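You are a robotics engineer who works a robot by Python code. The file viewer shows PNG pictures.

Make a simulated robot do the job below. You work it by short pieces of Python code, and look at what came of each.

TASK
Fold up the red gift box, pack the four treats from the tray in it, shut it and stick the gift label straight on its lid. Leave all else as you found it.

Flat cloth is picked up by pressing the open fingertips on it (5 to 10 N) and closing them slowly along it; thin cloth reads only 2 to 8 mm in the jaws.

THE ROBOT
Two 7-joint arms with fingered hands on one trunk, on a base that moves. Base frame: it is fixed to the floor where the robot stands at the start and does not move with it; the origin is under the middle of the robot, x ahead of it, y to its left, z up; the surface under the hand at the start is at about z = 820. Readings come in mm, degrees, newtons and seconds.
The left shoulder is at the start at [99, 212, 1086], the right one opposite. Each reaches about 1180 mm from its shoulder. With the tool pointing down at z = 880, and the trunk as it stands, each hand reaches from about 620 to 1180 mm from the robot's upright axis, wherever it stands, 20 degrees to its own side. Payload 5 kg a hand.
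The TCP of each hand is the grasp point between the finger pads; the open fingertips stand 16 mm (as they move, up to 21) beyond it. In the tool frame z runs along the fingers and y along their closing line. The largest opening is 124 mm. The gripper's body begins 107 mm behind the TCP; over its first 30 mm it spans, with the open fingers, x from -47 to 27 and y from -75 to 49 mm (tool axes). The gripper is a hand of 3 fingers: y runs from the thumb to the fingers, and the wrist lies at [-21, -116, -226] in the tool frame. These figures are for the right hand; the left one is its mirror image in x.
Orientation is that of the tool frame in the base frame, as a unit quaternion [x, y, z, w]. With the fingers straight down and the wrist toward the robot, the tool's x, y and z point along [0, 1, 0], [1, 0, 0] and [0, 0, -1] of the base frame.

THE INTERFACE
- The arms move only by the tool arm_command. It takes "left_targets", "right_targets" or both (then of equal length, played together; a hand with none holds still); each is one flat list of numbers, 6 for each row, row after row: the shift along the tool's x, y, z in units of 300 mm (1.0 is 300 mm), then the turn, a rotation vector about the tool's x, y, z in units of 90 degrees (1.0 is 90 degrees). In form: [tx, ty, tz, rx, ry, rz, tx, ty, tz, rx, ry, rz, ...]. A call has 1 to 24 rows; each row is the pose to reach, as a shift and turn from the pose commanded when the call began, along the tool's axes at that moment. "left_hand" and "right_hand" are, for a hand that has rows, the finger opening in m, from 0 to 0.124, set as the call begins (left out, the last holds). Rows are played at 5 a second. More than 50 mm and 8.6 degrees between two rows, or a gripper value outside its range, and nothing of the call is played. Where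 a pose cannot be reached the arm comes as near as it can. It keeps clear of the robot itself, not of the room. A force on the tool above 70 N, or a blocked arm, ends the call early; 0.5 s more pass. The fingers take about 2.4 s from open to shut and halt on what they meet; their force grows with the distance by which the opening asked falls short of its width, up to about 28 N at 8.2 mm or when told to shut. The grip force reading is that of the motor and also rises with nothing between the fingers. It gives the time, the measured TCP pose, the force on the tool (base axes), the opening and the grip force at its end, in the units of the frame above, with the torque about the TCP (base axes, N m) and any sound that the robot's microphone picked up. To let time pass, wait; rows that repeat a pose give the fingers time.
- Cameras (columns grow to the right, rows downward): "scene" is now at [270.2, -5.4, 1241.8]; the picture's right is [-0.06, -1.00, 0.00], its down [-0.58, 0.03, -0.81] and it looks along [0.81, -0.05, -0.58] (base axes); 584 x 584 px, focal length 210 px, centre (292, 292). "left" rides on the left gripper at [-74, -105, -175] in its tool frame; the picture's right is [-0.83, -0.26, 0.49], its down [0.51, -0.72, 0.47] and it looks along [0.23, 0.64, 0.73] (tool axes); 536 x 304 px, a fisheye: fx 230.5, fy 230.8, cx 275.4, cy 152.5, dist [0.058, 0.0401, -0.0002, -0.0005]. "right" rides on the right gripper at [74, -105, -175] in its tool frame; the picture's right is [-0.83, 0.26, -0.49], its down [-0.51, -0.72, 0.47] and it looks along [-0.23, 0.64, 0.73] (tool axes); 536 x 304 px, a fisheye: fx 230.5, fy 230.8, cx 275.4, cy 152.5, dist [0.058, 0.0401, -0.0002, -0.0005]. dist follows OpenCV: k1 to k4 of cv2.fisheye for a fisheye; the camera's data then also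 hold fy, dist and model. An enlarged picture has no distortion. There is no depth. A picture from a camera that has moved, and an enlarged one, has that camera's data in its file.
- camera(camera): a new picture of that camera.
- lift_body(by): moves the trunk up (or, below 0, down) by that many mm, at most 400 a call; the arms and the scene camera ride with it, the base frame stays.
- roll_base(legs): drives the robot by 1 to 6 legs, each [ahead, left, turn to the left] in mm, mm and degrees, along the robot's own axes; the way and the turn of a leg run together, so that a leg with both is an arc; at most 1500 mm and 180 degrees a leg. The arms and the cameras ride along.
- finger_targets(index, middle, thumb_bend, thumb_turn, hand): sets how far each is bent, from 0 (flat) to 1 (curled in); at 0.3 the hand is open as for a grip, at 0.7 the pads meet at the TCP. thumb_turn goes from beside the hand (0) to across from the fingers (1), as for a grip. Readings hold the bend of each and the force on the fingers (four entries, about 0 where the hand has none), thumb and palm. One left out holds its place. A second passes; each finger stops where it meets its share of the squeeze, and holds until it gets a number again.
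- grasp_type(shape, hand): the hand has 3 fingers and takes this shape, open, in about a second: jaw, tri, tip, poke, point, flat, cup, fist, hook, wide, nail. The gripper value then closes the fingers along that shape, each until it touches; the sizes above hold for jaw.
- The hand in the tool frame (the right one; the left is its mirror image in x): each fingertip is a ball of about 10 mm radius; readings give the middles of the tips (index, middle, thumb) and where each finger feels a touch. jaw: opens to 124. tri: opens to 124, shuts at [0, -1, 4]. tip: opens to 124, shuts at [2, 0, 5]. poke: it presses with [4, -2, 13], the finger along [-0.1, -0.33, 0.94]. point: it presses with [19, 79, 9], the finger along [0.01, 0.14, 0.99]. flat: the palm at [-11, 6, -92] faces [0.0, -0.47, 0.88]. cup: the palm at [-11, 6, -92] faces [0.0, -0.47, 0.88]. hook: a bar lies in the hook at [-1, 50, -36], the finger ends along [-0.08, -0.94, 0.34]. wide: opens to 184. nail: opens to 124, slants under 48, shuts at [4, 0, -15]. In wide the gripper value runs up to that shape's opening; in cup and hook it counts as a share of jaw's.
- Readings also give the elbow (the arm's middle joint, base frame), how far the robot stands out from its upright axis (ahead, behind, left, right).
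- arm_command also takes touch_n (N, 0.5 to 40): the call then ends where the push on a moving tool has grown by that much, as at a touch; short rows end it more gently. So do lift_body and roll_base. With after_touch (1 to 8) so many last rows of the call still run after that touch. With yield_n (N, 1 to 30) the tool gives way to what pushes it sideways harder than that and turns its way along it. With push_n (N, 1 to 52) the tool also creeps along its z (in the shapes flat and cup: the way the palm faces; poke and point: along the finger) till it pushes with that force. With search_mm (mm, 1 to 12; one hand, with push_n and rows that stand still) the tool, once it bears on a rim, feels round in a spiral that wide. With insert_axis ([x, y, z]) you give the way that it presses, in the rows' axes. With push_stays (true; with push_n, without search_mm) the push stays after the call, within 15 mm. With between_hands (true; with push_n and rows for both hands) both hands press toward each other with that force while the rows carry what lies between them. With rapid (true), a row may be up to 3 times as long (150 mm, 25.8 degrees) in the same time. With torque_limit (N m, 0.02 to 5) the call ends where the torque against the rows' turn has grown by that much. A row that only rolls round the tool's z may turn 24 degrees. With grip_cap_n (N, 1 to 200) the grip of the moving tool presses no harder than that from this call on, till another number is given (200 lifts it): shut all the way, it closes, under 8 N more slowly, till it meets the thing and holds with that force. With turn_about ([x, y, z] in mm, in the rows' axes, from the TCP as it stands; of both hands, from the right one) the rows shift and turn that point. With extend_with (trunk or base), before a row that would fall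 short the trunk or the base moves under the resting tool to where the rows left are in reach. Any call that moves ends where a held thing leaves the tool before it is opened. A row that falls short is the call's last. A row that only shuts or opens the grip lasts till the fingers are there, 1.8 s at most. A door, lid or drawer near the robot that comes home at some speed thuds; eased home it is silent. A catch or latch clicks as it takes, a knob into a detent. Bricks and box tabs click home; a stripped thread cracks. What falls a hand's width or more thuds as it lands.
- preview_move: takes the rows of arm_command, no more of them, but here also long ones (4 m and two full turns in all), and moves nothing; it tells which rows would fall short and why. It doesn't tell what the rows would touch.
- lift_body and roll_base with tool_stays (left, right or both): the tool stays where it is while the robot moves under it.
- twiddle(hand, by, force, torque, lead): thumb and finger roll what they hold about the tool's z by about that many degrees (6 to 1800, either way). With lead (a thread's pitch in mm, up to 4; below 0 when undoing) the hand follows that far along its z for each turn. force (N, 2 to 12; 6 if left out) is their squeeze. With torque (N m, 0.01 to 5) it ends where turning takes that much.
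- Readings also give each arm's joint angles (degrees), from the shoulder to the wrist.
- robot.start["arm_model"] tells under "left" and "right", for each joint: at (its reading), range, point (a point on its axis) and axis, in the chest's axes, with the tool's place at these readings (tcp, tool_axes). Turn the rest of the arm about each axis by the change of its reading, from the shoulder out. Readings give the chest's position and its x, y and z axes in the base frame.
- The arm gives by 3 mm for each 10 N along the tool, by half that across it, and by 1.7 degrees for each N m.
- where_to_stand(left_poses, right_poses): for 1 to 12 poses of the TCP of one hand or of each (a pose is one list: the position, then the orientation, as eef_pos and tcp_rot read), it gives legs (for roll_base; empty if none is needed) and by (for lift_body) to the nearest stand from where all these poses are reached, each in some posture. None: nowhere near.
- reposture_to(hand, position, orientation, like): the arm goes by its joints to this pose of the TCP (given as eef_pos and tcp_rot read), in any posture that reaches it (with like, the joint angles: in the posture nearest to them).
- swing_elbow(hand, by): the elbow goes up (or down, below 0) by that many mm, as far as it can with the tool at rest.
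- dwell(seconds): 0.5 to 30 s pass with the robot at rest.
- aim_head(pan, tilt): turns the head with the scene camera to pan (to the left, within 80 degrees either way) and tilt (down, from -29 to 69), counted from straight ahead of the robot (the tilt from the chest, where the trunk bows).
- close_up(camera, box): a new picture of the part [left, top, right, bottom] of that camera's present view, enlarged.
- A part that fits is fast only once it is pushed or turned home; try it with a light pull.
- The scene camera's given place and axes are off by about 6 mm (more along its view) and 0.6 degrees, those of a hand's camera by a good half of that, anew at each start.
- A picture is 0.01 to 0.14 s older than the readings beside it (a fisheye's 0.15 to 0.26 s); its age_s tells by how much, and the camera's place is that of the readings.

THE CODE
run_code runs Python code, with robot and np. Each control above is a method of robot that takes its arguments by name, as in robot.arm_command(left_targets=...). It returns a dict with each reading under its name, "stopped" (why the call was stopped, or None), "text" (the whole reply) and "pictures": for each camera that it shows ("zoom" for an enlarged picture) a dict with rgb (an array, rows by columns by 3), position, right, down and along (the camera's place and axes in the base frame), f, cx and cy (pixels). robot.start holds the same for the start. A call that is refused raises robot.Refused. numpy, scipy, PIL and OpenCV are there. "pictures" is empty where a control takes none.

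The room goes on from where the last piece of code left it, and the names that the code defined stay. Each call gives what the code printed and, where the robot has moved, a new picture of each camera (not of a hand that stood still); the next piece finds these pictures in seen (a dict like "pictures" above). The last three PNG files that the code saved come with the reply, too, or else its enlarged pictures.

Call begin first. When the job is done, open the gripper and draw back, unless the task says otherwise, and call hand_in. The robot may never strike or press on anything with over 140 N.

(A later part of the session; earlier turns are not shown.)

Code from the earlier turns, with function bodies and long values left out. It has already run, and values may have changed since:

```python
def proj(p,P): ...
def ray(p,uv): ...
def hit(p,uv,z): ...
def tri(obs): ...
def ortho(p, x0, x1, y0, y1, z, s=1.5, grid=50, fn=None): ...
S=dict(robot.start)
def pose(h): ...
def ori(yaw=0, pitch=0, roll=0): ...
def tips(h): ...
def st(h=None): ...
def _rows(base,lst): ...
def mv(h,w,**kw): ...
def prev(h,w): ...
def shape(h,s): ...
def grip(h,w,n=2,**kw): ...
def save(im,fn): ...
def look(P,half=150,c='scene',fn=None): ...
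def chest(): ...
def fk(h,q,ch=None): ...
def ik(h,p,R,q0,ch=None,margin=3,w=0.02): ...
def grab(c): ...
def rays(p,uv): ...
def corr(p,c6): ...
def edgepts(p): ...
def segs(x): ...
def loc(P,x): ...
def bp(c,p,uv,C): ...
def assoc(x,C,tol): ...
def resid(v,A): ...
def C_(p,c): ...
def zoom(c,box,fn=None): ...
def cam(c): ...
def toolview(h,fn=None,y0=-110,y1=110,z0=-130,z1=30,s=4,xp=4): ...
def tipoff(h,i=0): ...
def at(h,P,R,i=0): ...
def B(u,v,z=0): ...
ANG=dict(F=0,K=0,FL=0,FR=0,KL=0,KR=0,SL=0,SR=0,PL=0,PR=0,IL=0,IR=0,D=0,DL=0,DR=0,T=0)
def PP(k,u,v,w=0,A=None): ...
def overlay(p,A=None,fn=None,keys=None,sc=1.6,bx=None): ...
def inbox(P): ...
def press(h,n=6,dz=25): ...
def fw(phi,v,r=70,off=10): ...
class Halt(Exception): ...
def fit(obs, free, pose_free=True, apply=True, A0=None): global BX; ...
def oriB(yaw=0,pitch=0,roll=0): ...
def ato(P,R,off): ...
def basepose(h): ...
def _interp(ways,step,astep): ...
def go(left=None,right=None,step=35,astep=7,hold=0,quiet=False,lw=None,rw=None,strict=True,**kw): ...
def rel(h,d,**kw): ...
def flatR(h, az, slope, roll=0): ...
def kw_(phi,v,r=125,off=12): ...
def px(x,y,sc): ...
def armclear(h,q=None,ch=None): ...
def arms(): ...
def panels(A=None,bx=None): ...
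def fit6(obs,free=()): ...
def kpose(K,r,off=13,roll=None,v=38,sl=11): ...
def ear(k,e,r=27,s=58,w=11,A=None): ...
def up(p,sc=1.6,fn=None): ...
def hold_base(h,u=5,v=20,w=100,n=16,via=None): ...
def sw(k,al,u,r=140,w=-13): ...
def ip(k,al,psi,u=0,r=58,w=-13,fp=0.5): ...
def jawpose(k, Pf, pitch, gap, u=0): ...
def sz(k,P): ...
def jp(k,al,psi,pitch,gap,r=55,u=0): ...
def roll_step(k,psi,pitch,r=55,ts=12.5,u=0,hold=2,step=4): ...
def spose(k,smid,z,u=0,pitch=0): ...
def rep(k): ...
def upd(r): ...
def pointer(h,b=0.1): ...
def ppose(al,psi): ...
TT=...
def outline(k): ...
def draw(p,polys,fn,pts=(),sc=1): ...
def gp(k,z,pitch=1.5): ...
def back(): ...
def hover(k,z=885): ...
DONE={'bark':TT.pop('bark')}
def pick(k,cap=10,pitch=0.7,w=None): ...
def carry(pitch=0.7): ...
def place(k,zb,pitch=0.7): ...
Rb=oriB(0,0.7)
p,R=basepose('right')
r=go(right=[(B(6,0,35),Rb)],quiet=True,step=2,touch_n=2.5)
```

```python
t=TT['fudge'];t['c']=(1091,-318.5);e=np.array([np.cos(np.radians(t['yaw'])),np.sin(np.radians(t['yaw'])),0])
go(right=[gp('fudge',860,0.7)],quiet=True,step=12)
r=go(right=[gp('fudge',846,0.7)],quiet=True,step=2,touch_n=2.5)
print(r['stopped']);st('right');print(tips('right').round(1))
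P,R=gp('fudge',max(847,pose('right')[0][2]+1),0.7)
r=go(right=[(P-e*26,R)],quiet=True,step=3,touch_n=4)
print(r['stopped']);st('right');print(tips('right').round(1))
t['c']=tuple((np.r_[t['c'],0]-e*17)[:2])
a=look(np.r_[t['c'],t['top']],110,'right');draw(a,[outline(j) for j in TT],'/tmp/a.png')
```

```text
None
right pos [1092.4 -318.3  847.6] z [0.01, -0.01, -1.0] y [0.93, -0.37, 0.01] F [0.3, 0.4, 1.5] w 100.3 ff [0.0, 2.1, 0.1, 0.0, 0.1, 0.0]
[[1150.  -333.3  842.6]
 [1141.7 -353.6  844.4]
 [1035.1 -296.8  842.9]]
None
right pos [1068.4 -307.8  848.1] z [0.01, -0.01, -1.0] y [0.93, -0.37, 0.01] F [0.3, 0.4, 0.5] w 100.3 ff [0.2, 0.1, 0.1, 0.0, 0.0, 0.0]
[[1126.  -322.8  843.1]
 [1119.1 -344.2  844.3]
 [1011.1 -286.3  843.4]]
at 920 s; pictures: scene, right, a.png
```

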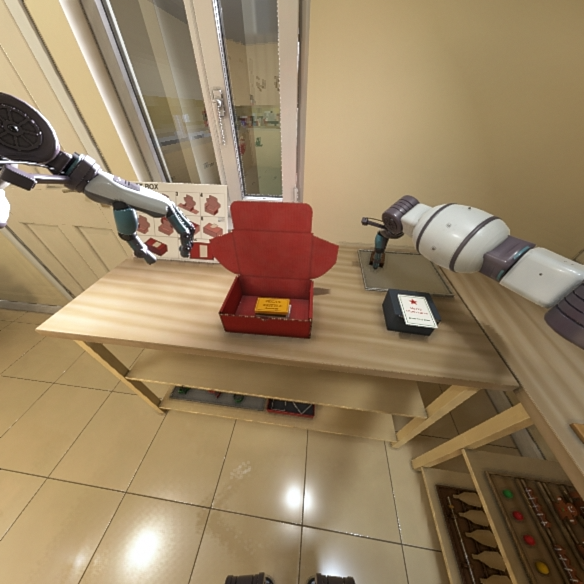

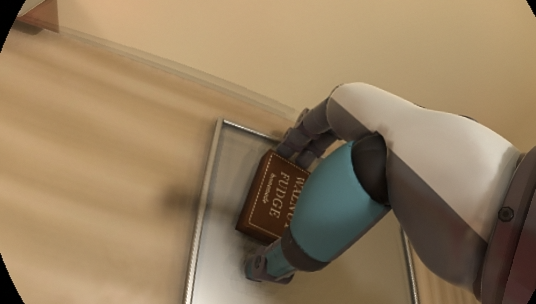

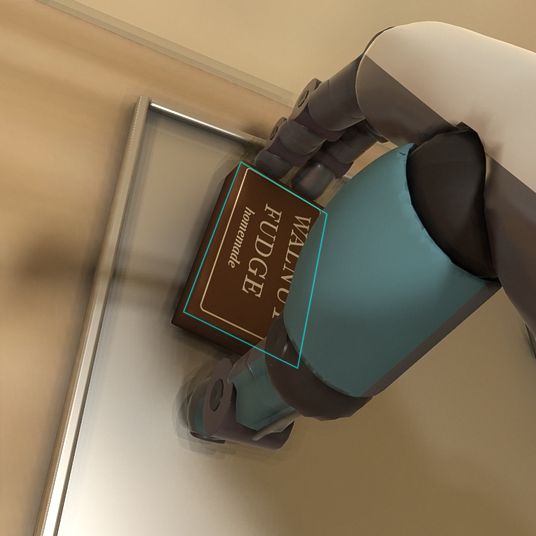

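```python
t['c']=tuple((np.r_[t['c'],0]-e*2)[:2])
pick('fudge')
carry();place('fudge',57.5)
st('right')
```

```text
right pos [1073.7 -310.6  841.8] z [0.01, -0.01, -1.0] y [0.93, -0.37, 0.01] F [0.3, 0.1, 2.7] w 99.4 ff [0.1, 2.4, 0.0, 0.0, 0.1, 0.0]
[[1131.3 -325.5  836.9]
 [1123.9 -346.4  837. ]
 [1016.8 -288.2  837.7]]
right pos [1073.3 -310.4  842.4] z [0.01, -0.01, -1.0] y [0.93, -0.37, 0.01] F [0.0, 0.9, 2.7] w 79.8 ff [5.0, 4.9, 0.1, 0.0, 10.4, 0.1]
[[8.3, 42.3, 5.7], [-13.7, 44.2, 8.2], [1.3, -45.2, 6.2]]
right pos [1074.6 -310.9  864.9] z [0.01, -0.0, -1.0] y [0.93, -0.37, 0.01] F [0.5, 0.1, -0.6] w 79.9 ff [5.2, 3.6, 0.0, 0.1, 8.9, 0.0]
right pos [769.5 104.9 876.4] z [0.0, 0.01, -1.0] y [0.12, 0.99, 0.01] F [0.3, 0.1, 0.7] w 79.8 ff [5.2, 3.9, 0.1, 0.1, 9.2, 0.0]
True [ 4.5  0.3 55.9]
right pos [769.  103.5 954.1] z [0.0, 0.01, -1.0] y [0.12, 0.99, 0.01] F [-0.5, -0.4, -0.3] w 97.2 ff [0.1, 0.0, 0.0, 0.0, 0.0, 0.1]
at 944 s; pictures: scene, right, a.png, c.png
```

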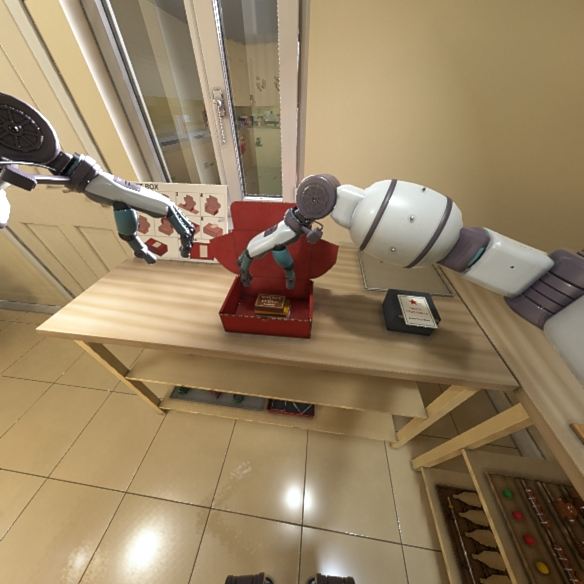

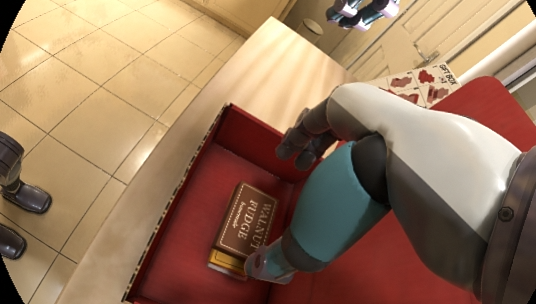

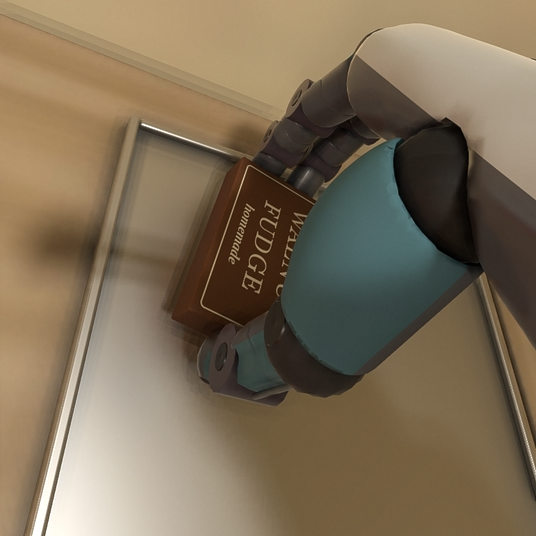

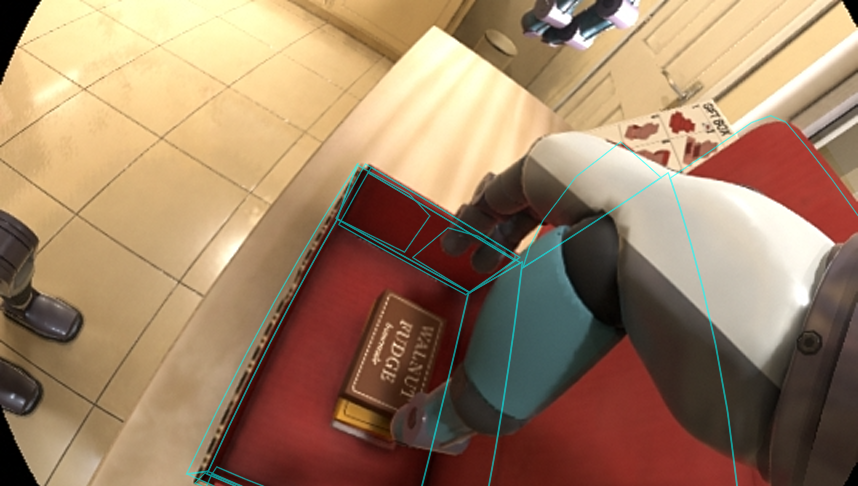

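```python
Rb=oriB(88,0.7)
go(right=[(B(-5,-40,145),Rb),((735,-130,975),Rb),((730,-260,1000),ori(75))],left=[((720,400,930),ori(-60))],quiet=True,step=35,rw=50)
p=cam('scene')
z2=zoom('scene',[125,205,232,262],'/tmp/b.png')
Z=look(B(30,0,140),240,'scene');overlay(Z,fn='/tmp/a.png',sc=1.6)
```

```text
at 945 s; pictures: scene, right, left, b.png, a.png
```

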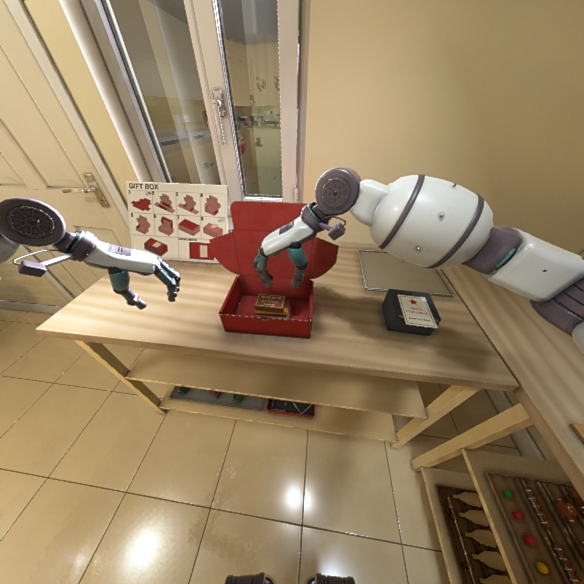

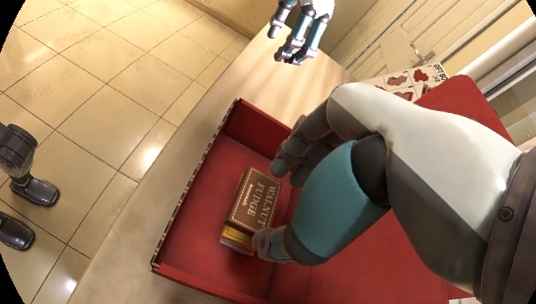

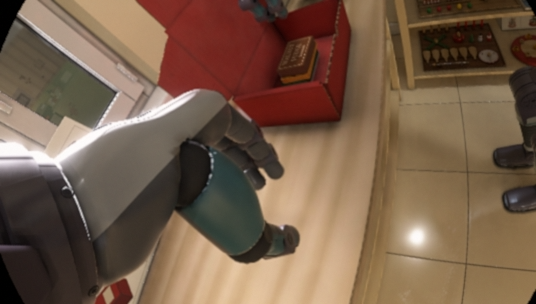

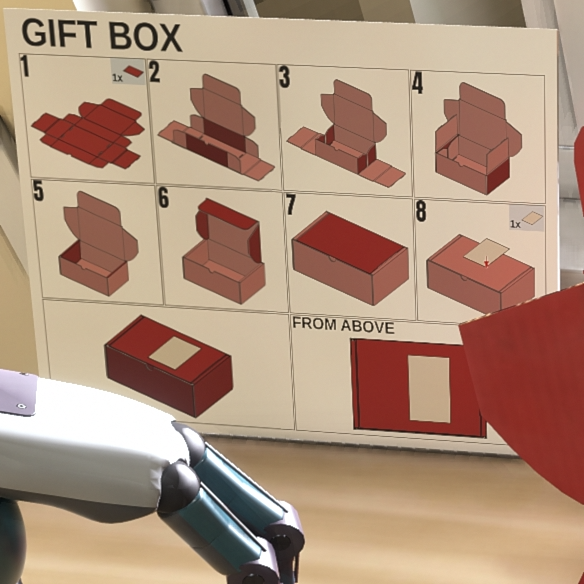

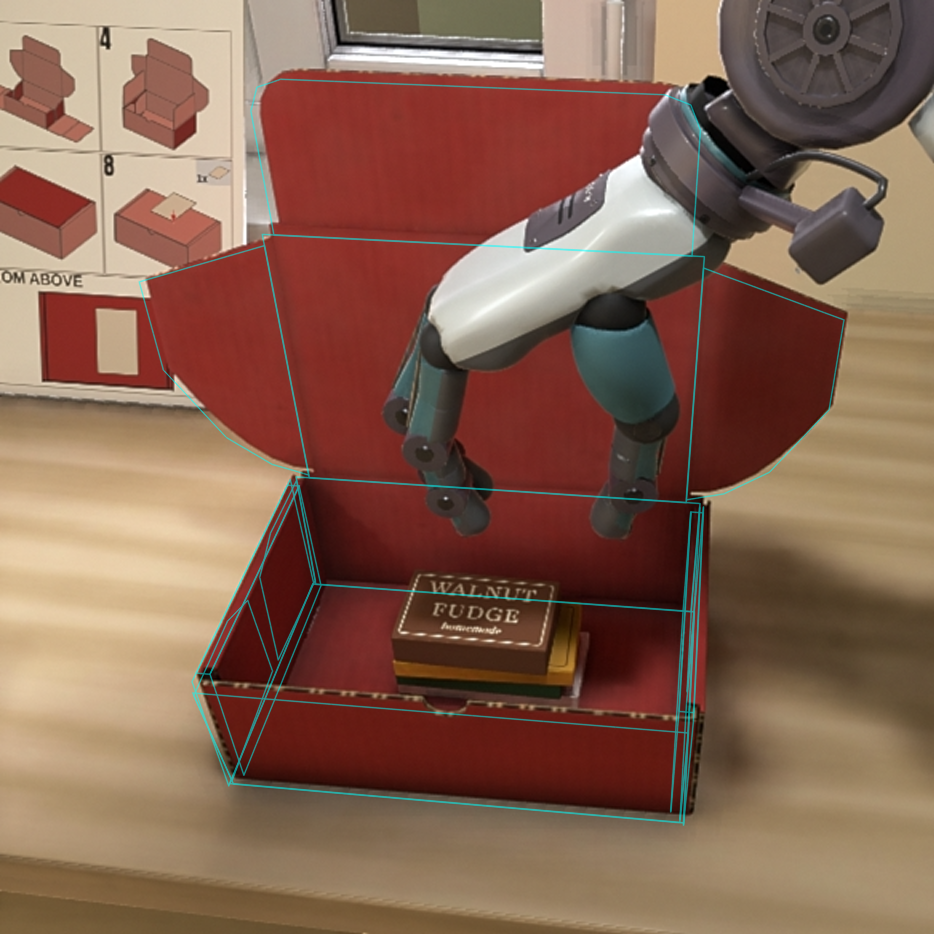

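```python
go(right=[((735,-130,975),Rb),((720,-270,1000),ori(70))],quiet=True,step=35)
go(left=[((690,400,1000),ori(-50))],quiet=True)
Z=look(B(30,0,140),240,'scene');up(Z,1.6,'/tmp/a.png')
ZR=look(B(30,0,140),300,'right');up(ZR,1.6,'/tmp/b.png')
ZL=look(B(30,0,140),300,'left');up(ZL,1.6,'/tmp/c.png')
```

```text
at 949 s; pictures: scene, right, left, a.png, b.png, c.png
```

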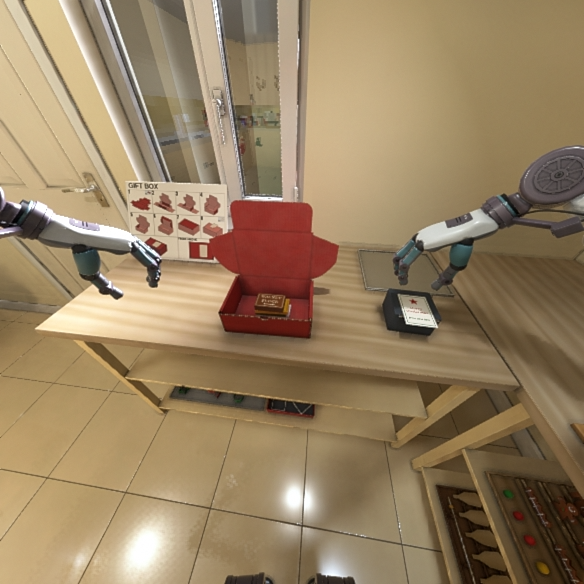

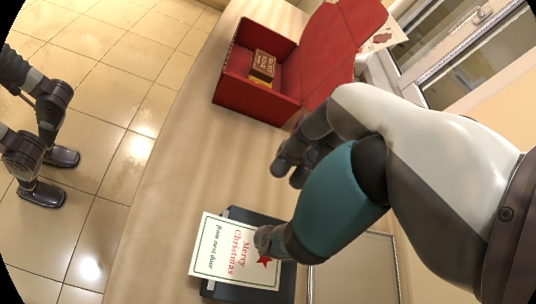

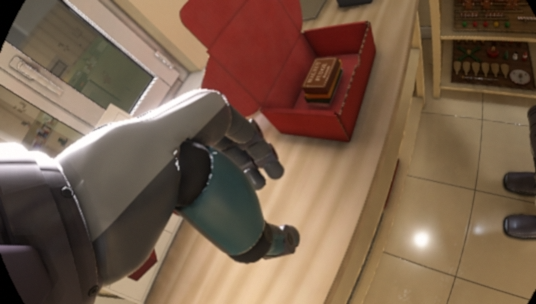

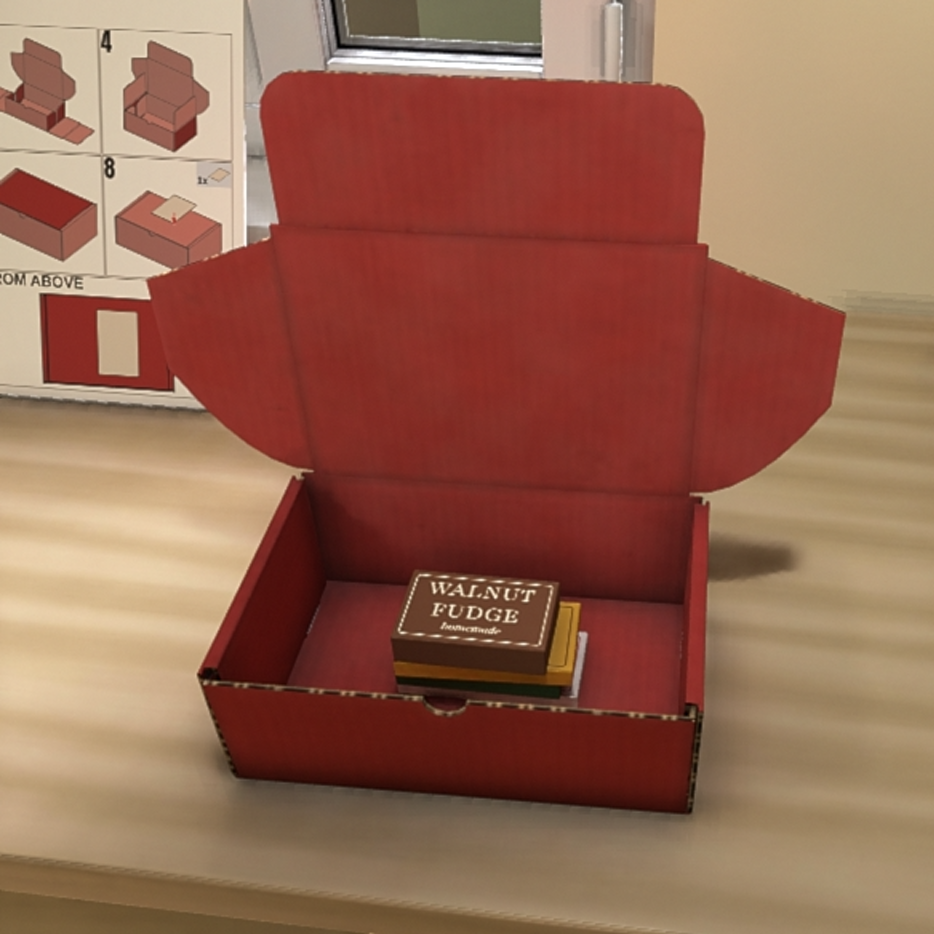

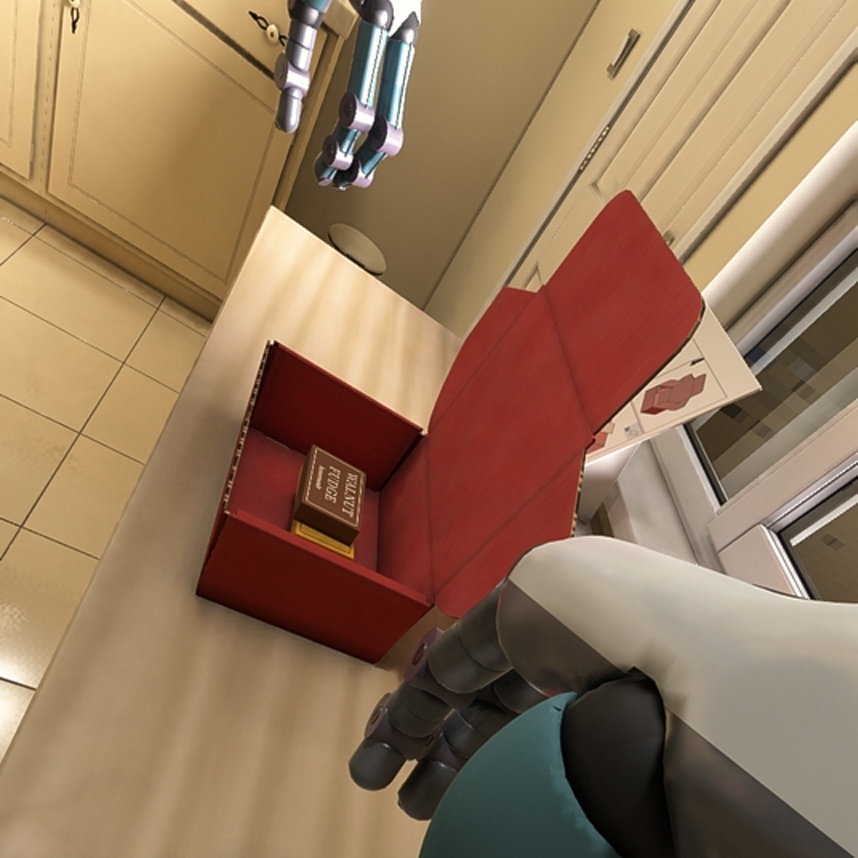

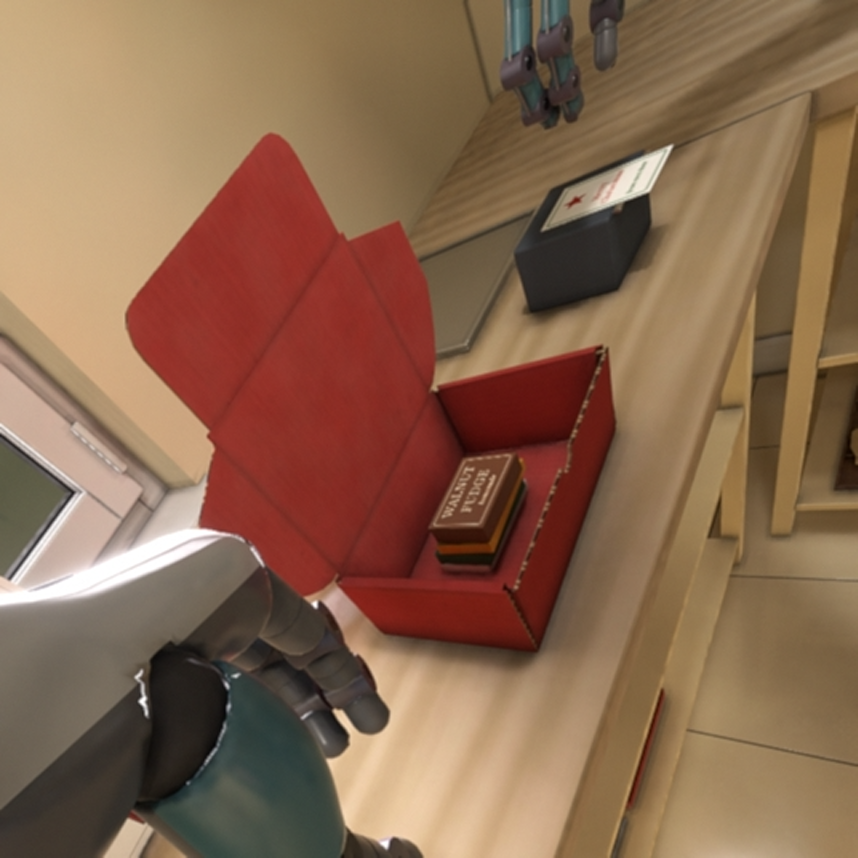

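```python
def pp(x,y,s=1.6): return ((x+.5)/s-.5,(y+.5)/s-.5)
obs=[(Z,1.6,[('F',-159.5,119,203,682),('F',-159.5,-119,692,717),('B',-79,121,235,777),('B',-79,-121,691,812),('D',313,111,272,226),('D',313,-111,708,245),('D',160,111,313,473),('D',160,-111,691,495),('DL',281,183,147,279),('DR',281,-183,846,313)]),
(ZR,1.6,[('F',-159.5,119,270,343),('F',-159.5,-119,226,511),('B',-79,-122,197,593),('B',79,-122,375,662),('D',313,111,545,286),('D',313,-111,594,444),('DL',281,183,505,288),('D',160,-111,435,597)]),
(ZL,1.6,[('F',-159.5,-119,607,349),('F',-159.5,119,515,590),('B',-79,122,537,651),('B',79,122,385,633),('D',313,-111,342,234),('D',313,111,208,435),('DR',281,-183,400,222),('D',160,111,338,573)])]
fit(obs,['F','K','D'])
for n,L in dict(ftl=[(Z,203,682),(ZR,270,343),(ZL,515,590)],ftr=[(Z,692,717),(ZR,226,511),(ZL,607,349)],
  fbl=[(Z,235,777),(ZL,537,651)],fbr=[(Z,691,812),(ZR,197,593)],
  ltl=[(Z,272,226),(ZR,545,286),(ZL,208,435)],ltr=[(Z,708,245),(ZR,594,444),(ZL,342,234)],
  lbl=[(Z,313,473),(ZR,428,430),(ZL,338,573)],lbr=[(Z,691,495),(ZR,435,597),(ZL,433,390)],
  dl=[(Z,147,279),(ZR,505,288)],dr=[(Z,846,313),(ZL,400,222)]).items():
    X,res=tri([(p,pp(x,y)) for p,x,y in L]);print(n,inbox(X),res.round(1))
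overlay(Z,fn='/tmp/a.png')
```

```text
BX [768.6 102.2  -4.7] {'F': 86.3, 'K': 84.3, 'D': 2.8} res [0.7 1.9 1.3 2.3 1.1 0.3 1.  1.5 1.1 0.6 4.7 3.7 3.  2.4 3.5 5.  4.9 2.5 3.1 3.4 2.4 3.6 2.5 1.7 4.5 1.8]
ftl [-81.3 119.9  79.9] [2.6 1.6 1.1]
ftr [ -81.4 -119.    80.9] [2.9 1.5 1.8]
fbl [-77.2 123.1   1.1] [0.9 0.9]
fbr [ -77.  -122.9    1.6] [1.5 1.5]
ltl [ 94.8 110.8 234.6] [0.9 1.2 0.3]
ltr [  95.2 -111.5  234. ] [2.  2.1 0.3]
lbl [ 82.7 112.9  85.9] [1.9 1.2 1.3]
lbr [  83.  -113.8   84.8] [2.4 1.2 1.7]
dl [ 91.8 184.3 201.5] [1.8 1.8]
dr [  90.2 -183.5  202.9] [2. 2.]
at 949 s; pictures: a.png
```

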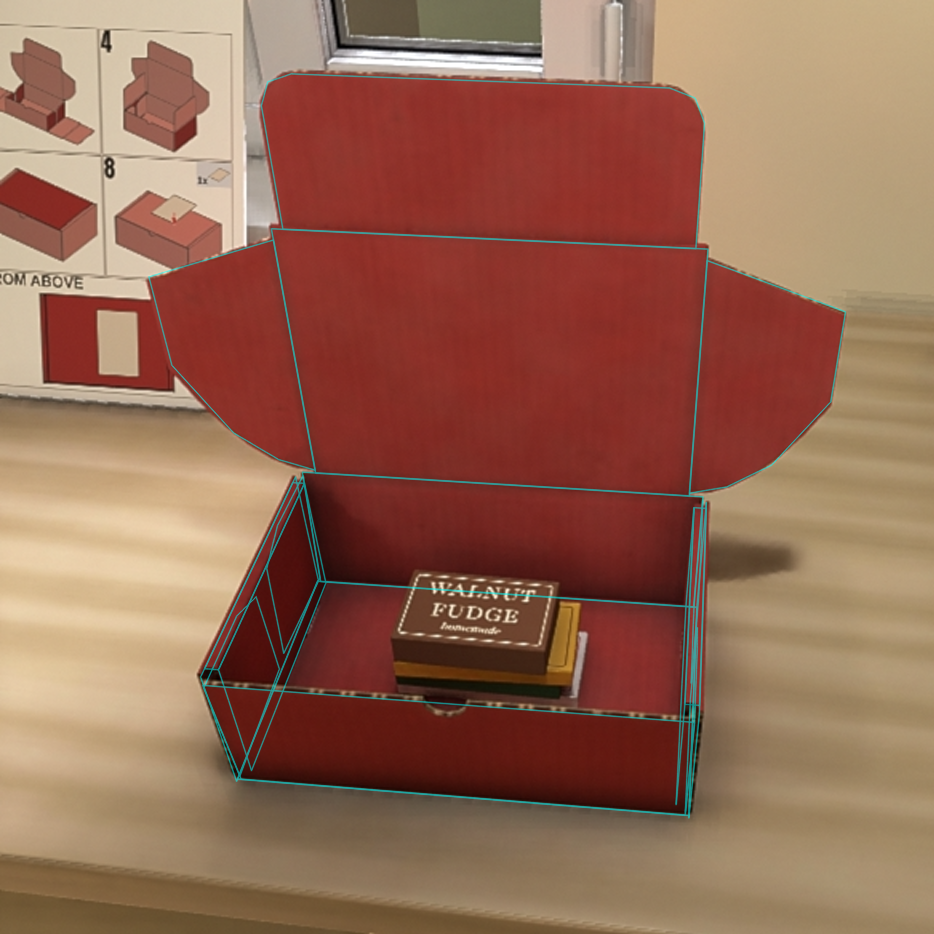

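```python
RL=oriB(0,0,-45)
Pp=PP('D',281,111,0)
print(inbox(Pp),RL.apply([0,0,1]))
zl=RL.apply([0,0,1])
print(ik('left',Pp,RL,S['left_joint angles']))
prev('left',[(Pp-zl*110,RL),(Pp,RL)])
RR=oriB(0,0,0)
def tuckpose(T,a=52,v=75,w=80,R=None):
    R=R or RR
    return (PP('T',311+a,v,-12.5,{'T':T})-R.apply([0,w/2+10,5]),R)
for T in (0,50,108): print(T,inbox(tuckpose(T)[0]),ik('right',*tuckpose(T),[100,24,-77,113,35,-99,84]))
```

```text
[ 92.2 111.  204.9] [-0.1 -0.7 -0.7]
(array([ 91.8,  56.3, -50.1, 103.9,  85.8, -52.2,  48.9]), np.float64(0.004827865247856078), np.float64(0.0031475417138599276))
every row is in reach
left fingertips at the last pose, as now bent (base frame): [[904.0, 193.0, 1027.0], [906.0, 209.0, 1011.0], [835.0, 206.0, 1023.0]]
0 [ 58.9  75.  291.2] (array([ 118.4,   11.5,  -65.4,   96.1,   49.7, -108.2,   74. ]), np.float64(0.0022041533417652146), np.float64(0.0009798557398211295))
50 [ 14.2  75.  284.5] (array([ 117.3,   11.7,  -65.3,  102.5,   50.5, -112. ,   78.6]), np.float64(0.0017935048059684357), np.float64(0.0008360991376404948))
108 [ -9.7  75.  238.4] (array([ 114. ,   12.6,  -67.6,  107.2,   48.6, -112. ,   82.3]), np.float64(0.0015279507902600398), np.float64(0.0007049294504972593))
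at 949 s; pictures: scene
```

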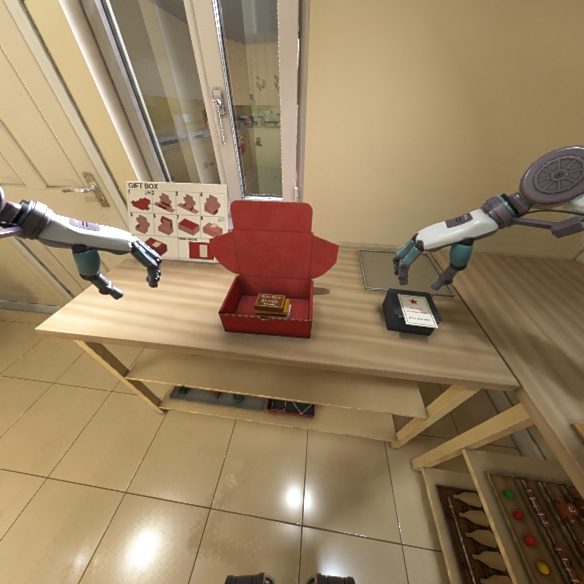

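```python
go(left=[(Pp-zl*130+np.array([-60,0,0]),RL),(Pp-zl*110,RL)],lw=50,quiet=True)
r=go(left=[(Pp,RL)],step=5,touch_n=2.5,quiet=True);print(r['stopped'])
st('left');print([inbox(t) for t in tips('left')])
look(Pp,130,'scene','/tmp/a.png');a=look(Pp,130,'left');overlay(a,fn='/tmp/b.png',sc=1.2)
```

```text
None
left pos [ 870.2  205.5 1025.9] z [-0.06, -0.7, -0.71] y [1.0, -0.08, -0.0] F [-0.4, -0.1, -0.9] w 48.9 ff [0.1, 0.0, 0.0, 0.0, 0.0, 0.0]
[array([127.1, 101.8, 207. ]), array([126.3, 119. , 190.9]), array([ 56.8, 109.5, 204.3])]
at 958 s; pictures: scene, left, a.png, b.png
```

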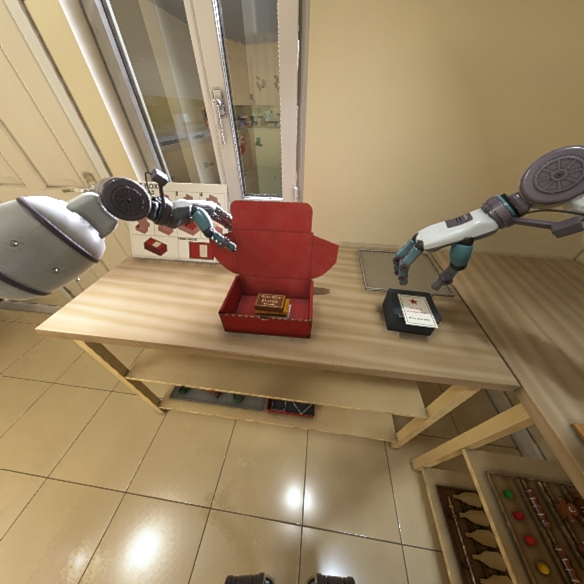

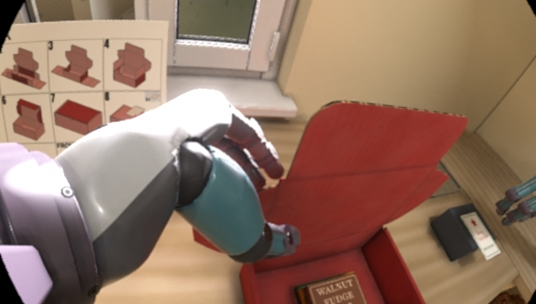

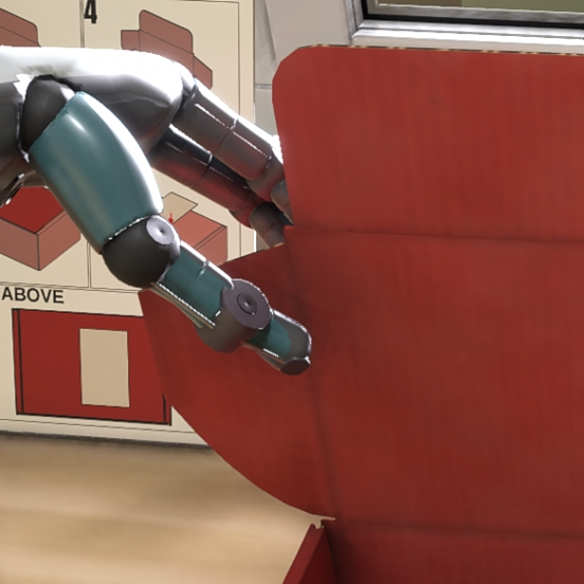

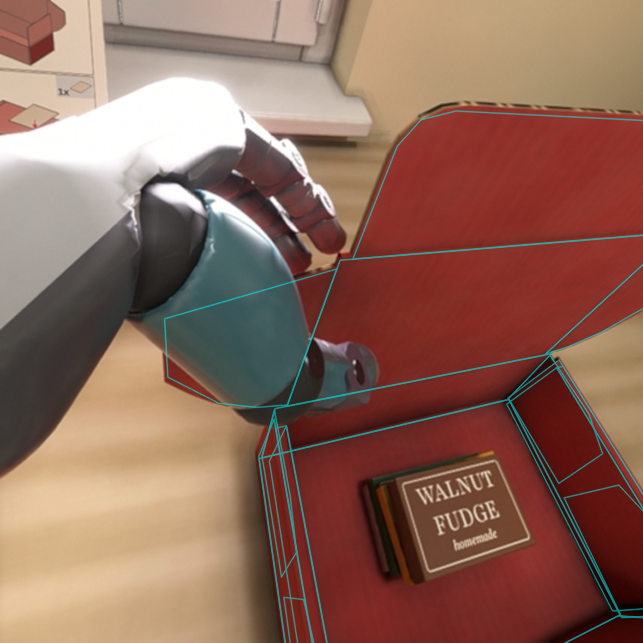

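```python
Pp=PP('D',281,108,0)
go(left=[(Pp,RL)],quiet=True)
grip('left',0,n=8,grip_cap_n=22)
st('left');print([inbox(t) for t in tips('left')])
RR=oriB(22,0,0)
def tuckpose(T,a=52,v=80,w=-12.5,R=None):
    R=R or RR
    return (PP('T',311+a,v,w,{'T':T})-R.apply([9,50,5]),R)
P0,_=tuckpose(0,w=-22)
go(right=[((720,-200,1120),ori(45)),(P0+[-60,-100,65],RR),(P0+[0,0,65],RR)],rw=80,quiet=True)
r=go(right=[(P0,RR)],step=5,touch_n=2.5,quiet=True);print(r['stopped'])
st();print([inbox(t) for t in tips('right')]);arms()
a=look(PP('T',350,60),140,'right');overlay(a,fn='/tmp/a.png',sc=1.2)
a=look(PP('T',330,60),140,'left');overlay(a,fn='/tmp/b.png',sc=1.2)
```

```text
left pos [ 869.5  201.2 1024.9] z [-0.06, -0.7, -0.71] y [1.0, -0.08, -0.0] F [0.1, -1.0, 0.3] w 0.0 ff [13.8, 5.4, 0.0, 0.0, 19.0, 0.0]
[array([ 97.5,  98.2, 205.7]), array([ 97.6, 114.6, 190.9]), array([ 80.4, 104.6, 202.5])]
None
left pos [ 869.5  201.4 1025. ] z [-0.05, -0.71, -0.71] y [1.0, -0.07, 0.0] F [1.0, 0.1, -1.5] w 0.0 ff [13.1, 7.1, 0.0, 0.0, 20.1, 0.1]
right pos [ 846.4  148.5 1112.1] z [-0.0, 0.0, -1.0] y [0.96, 0.3, -0.0] F [-0.2, 0.2, 0.2] w 78.4 ff [0.1, 0.1, 0.0, 0.0, 0.0, 0.1]
[array([116.4,  78. , 286.5]), array([125.8,  55.4, 286.3]), array([ 26. ,  33.5, 288.2])]
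left q [94.7, 57.5, -54.5, 104.3, 86.3, -49.7, 49.9] elbow [421.2, 633.7, 1060.5] clear table/disp (225, 632)
right q [127.6, 21.5, -77.0, 97.6, 66.0, -84.8, 58.1] elbow [618.3, -316.3, 1226.5] clear table/disp (329, 262)
at 971 s; pictures: scene, right, left, a.png, b.png
```

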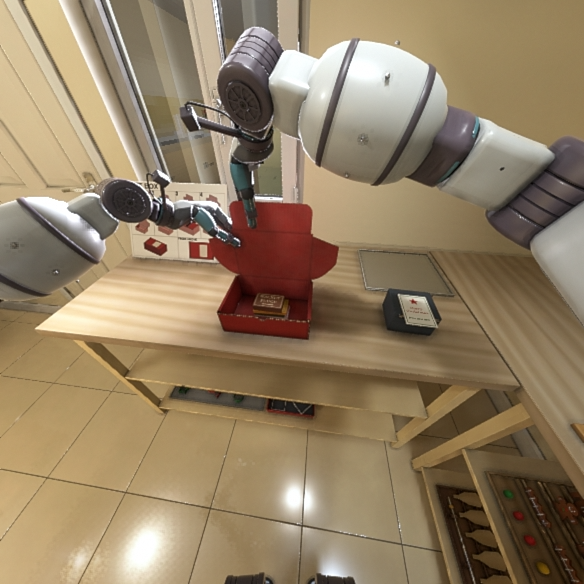

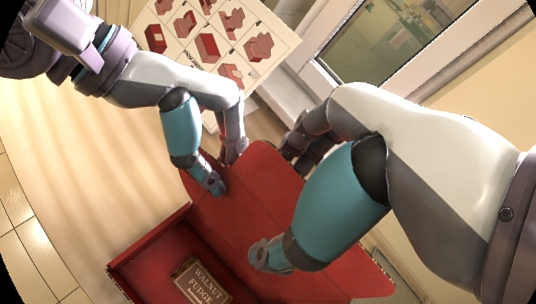

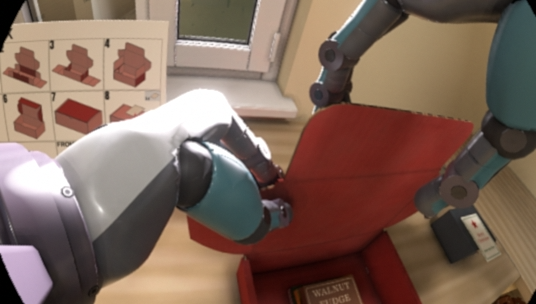

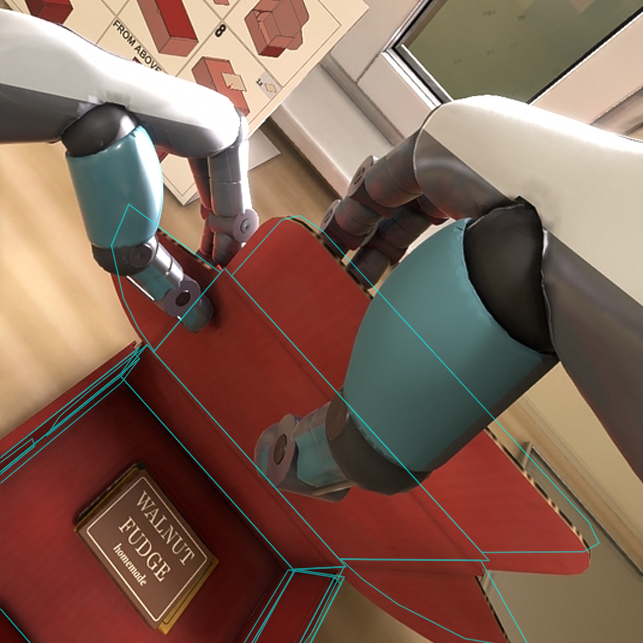

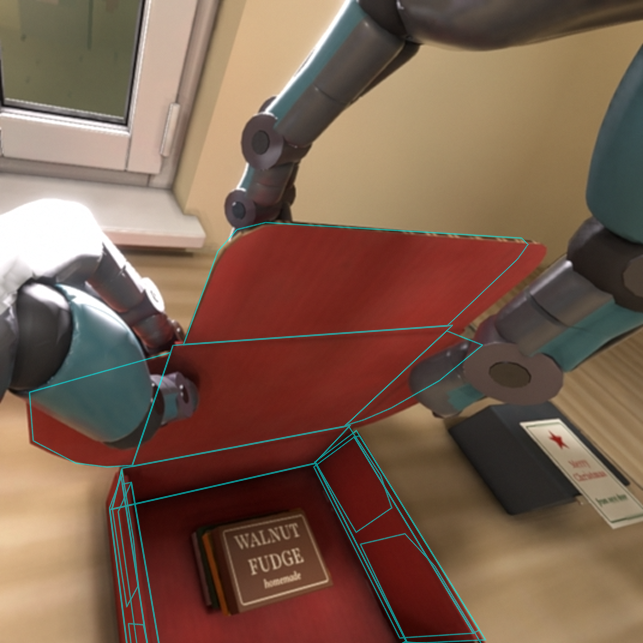

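```python
ANG['D']=4.3
for T in (0,10,20,32,45):
    go(right=[tuckpose(T)],quiet=True,step=6)
    print(T,'FR',S['right_ft_force'],S['right_finger forces'][:2],'FL',S['left_ft_force'])
a=look(PP('T',311,40),170,'right');overlay(a,{'T':45},fn='/tmp/a.png',sc=1.2)
a=look(PP('T',311,40),170,'left');overlay(a,{'T':45},fn='/tmp/b.png',sc=1.2)
overlay(cam('scene'),{'T':45},fn='/tmp/c.png')
```

```text
0 FR [0.7, -1.1, -0.1] [0.0, 0.0] FL [-0.1, 0.4, -2.0]
10 FR [1.1, -1.5, -1.1] [1.7, 0.0] FL [-2.8, 0.7, -1.1]
20 FR [3.6, -1.6, -0.5] [3.0, 0.1] FL [-3.8, 1.0, -1.1]
32 FR [4.5, -0.8, -0.4] [4.2, 0.1] FL [-5.8, -0.6, -0.6]
45 FR [5.3, 0.4, 1.9] [5.7, 0.0] FL [-5.4, -1.9, -3.6]
at 975 s; pictures: scene, right, a.png, b.png, c.png
```

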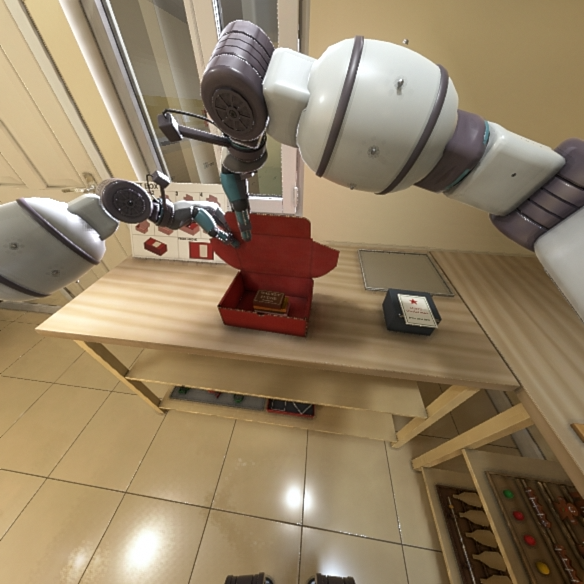

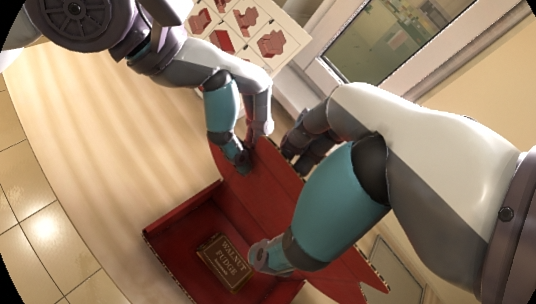

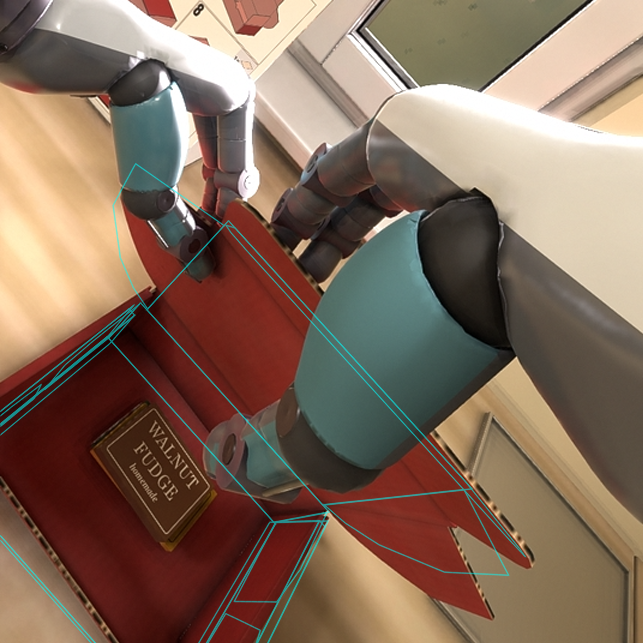

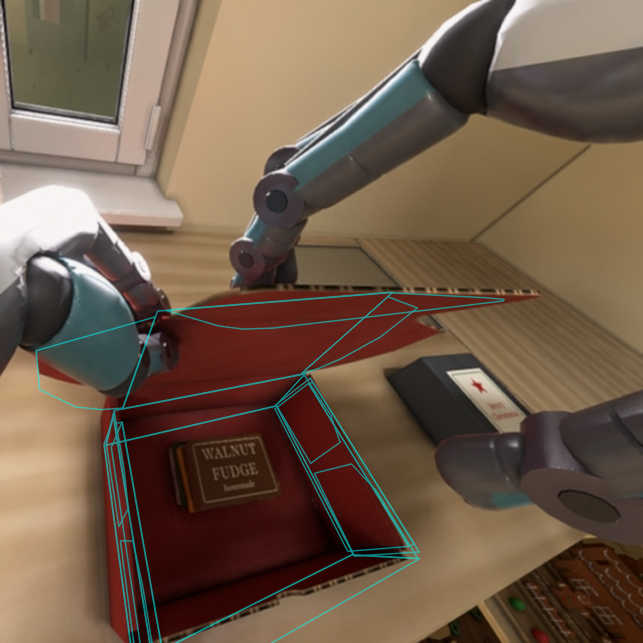

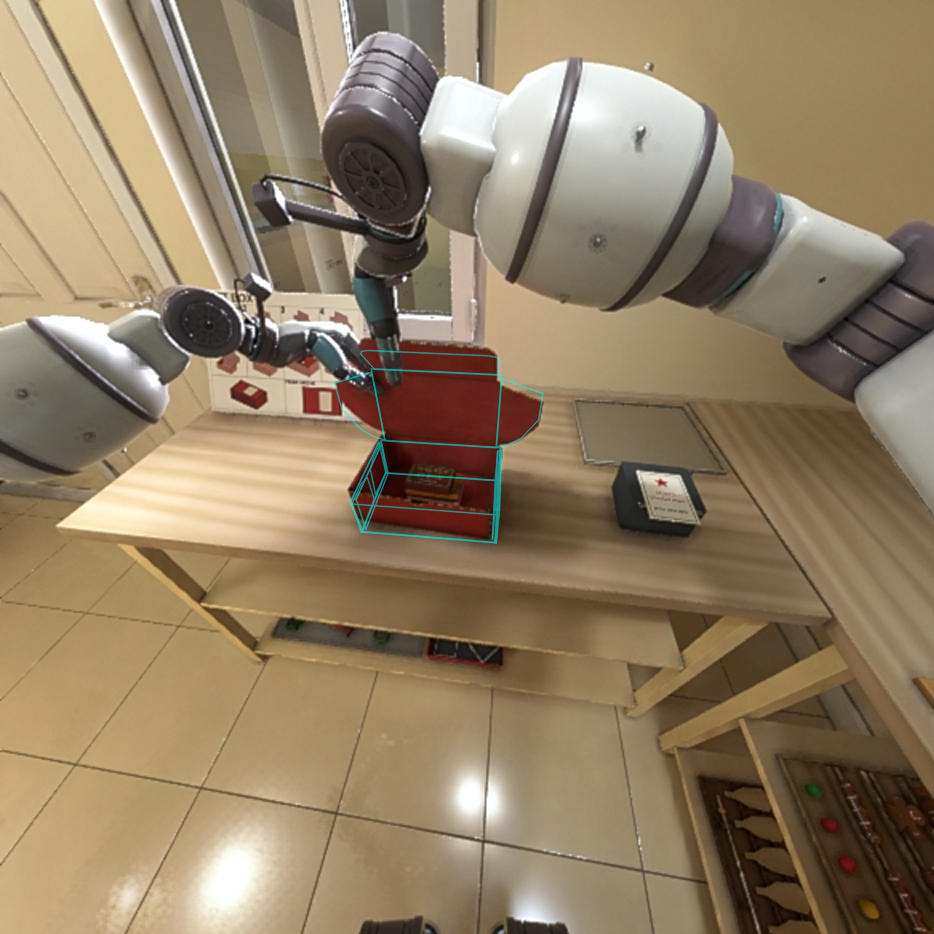

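```python
Z=look(B(40,0,140),240,'scene');up(Z,1.6,'/tmp/a.png')
ZL=look(B(40,0,150),260,'left');up(ZL,1.6,'/tmp/b.png')
ZR=look(B(40,0,150),300,'right');up(ZR,1.6,'/tmp/c.png')
st();print([inbox(t) for t in tips('left')],[inbox(t) for t in tips('right')],S['right_touch'],S['left_touch'])
```

```text
left pos [ 868.3  200.6 1024.9] z [-0.05, -0.7, -0.71] y [1.0, -0.08, 0.01] F [-5.4, -1.9, -3.6] w 0.0 ff [7.5, 10.3, 0.0, 0.0, 24.3, 0.0]
right pos [ 792.9  154.1 1107.8] z [0.01, -0.0, -1.0] y [0.96, 0.29, 0.01] F [5.3, 0.4, 1.9] w 80.2 ff [5.7, 0.0, 0.0, 0.0, 0.0, 0.0]
[array([ 93.7,  97.5, 207.7]), array([ 96.9, 112.1, 191.4]), array([ 77.8, 103.3, 202.6])] [array([ 63.2,  80.9, 282.9]), array([ 72.1,  56.5, 282.8]), array([-27.7,  34.9, 283.2])] [[11.1, 45.2, 8.4], None, None] [[-8.3, -4.0, 3.9], [14.9, 0.6, 6.6], [-2.1, -6.7, 2.4]]
at 975 s; pictures: a.png, b.png, c.png
```

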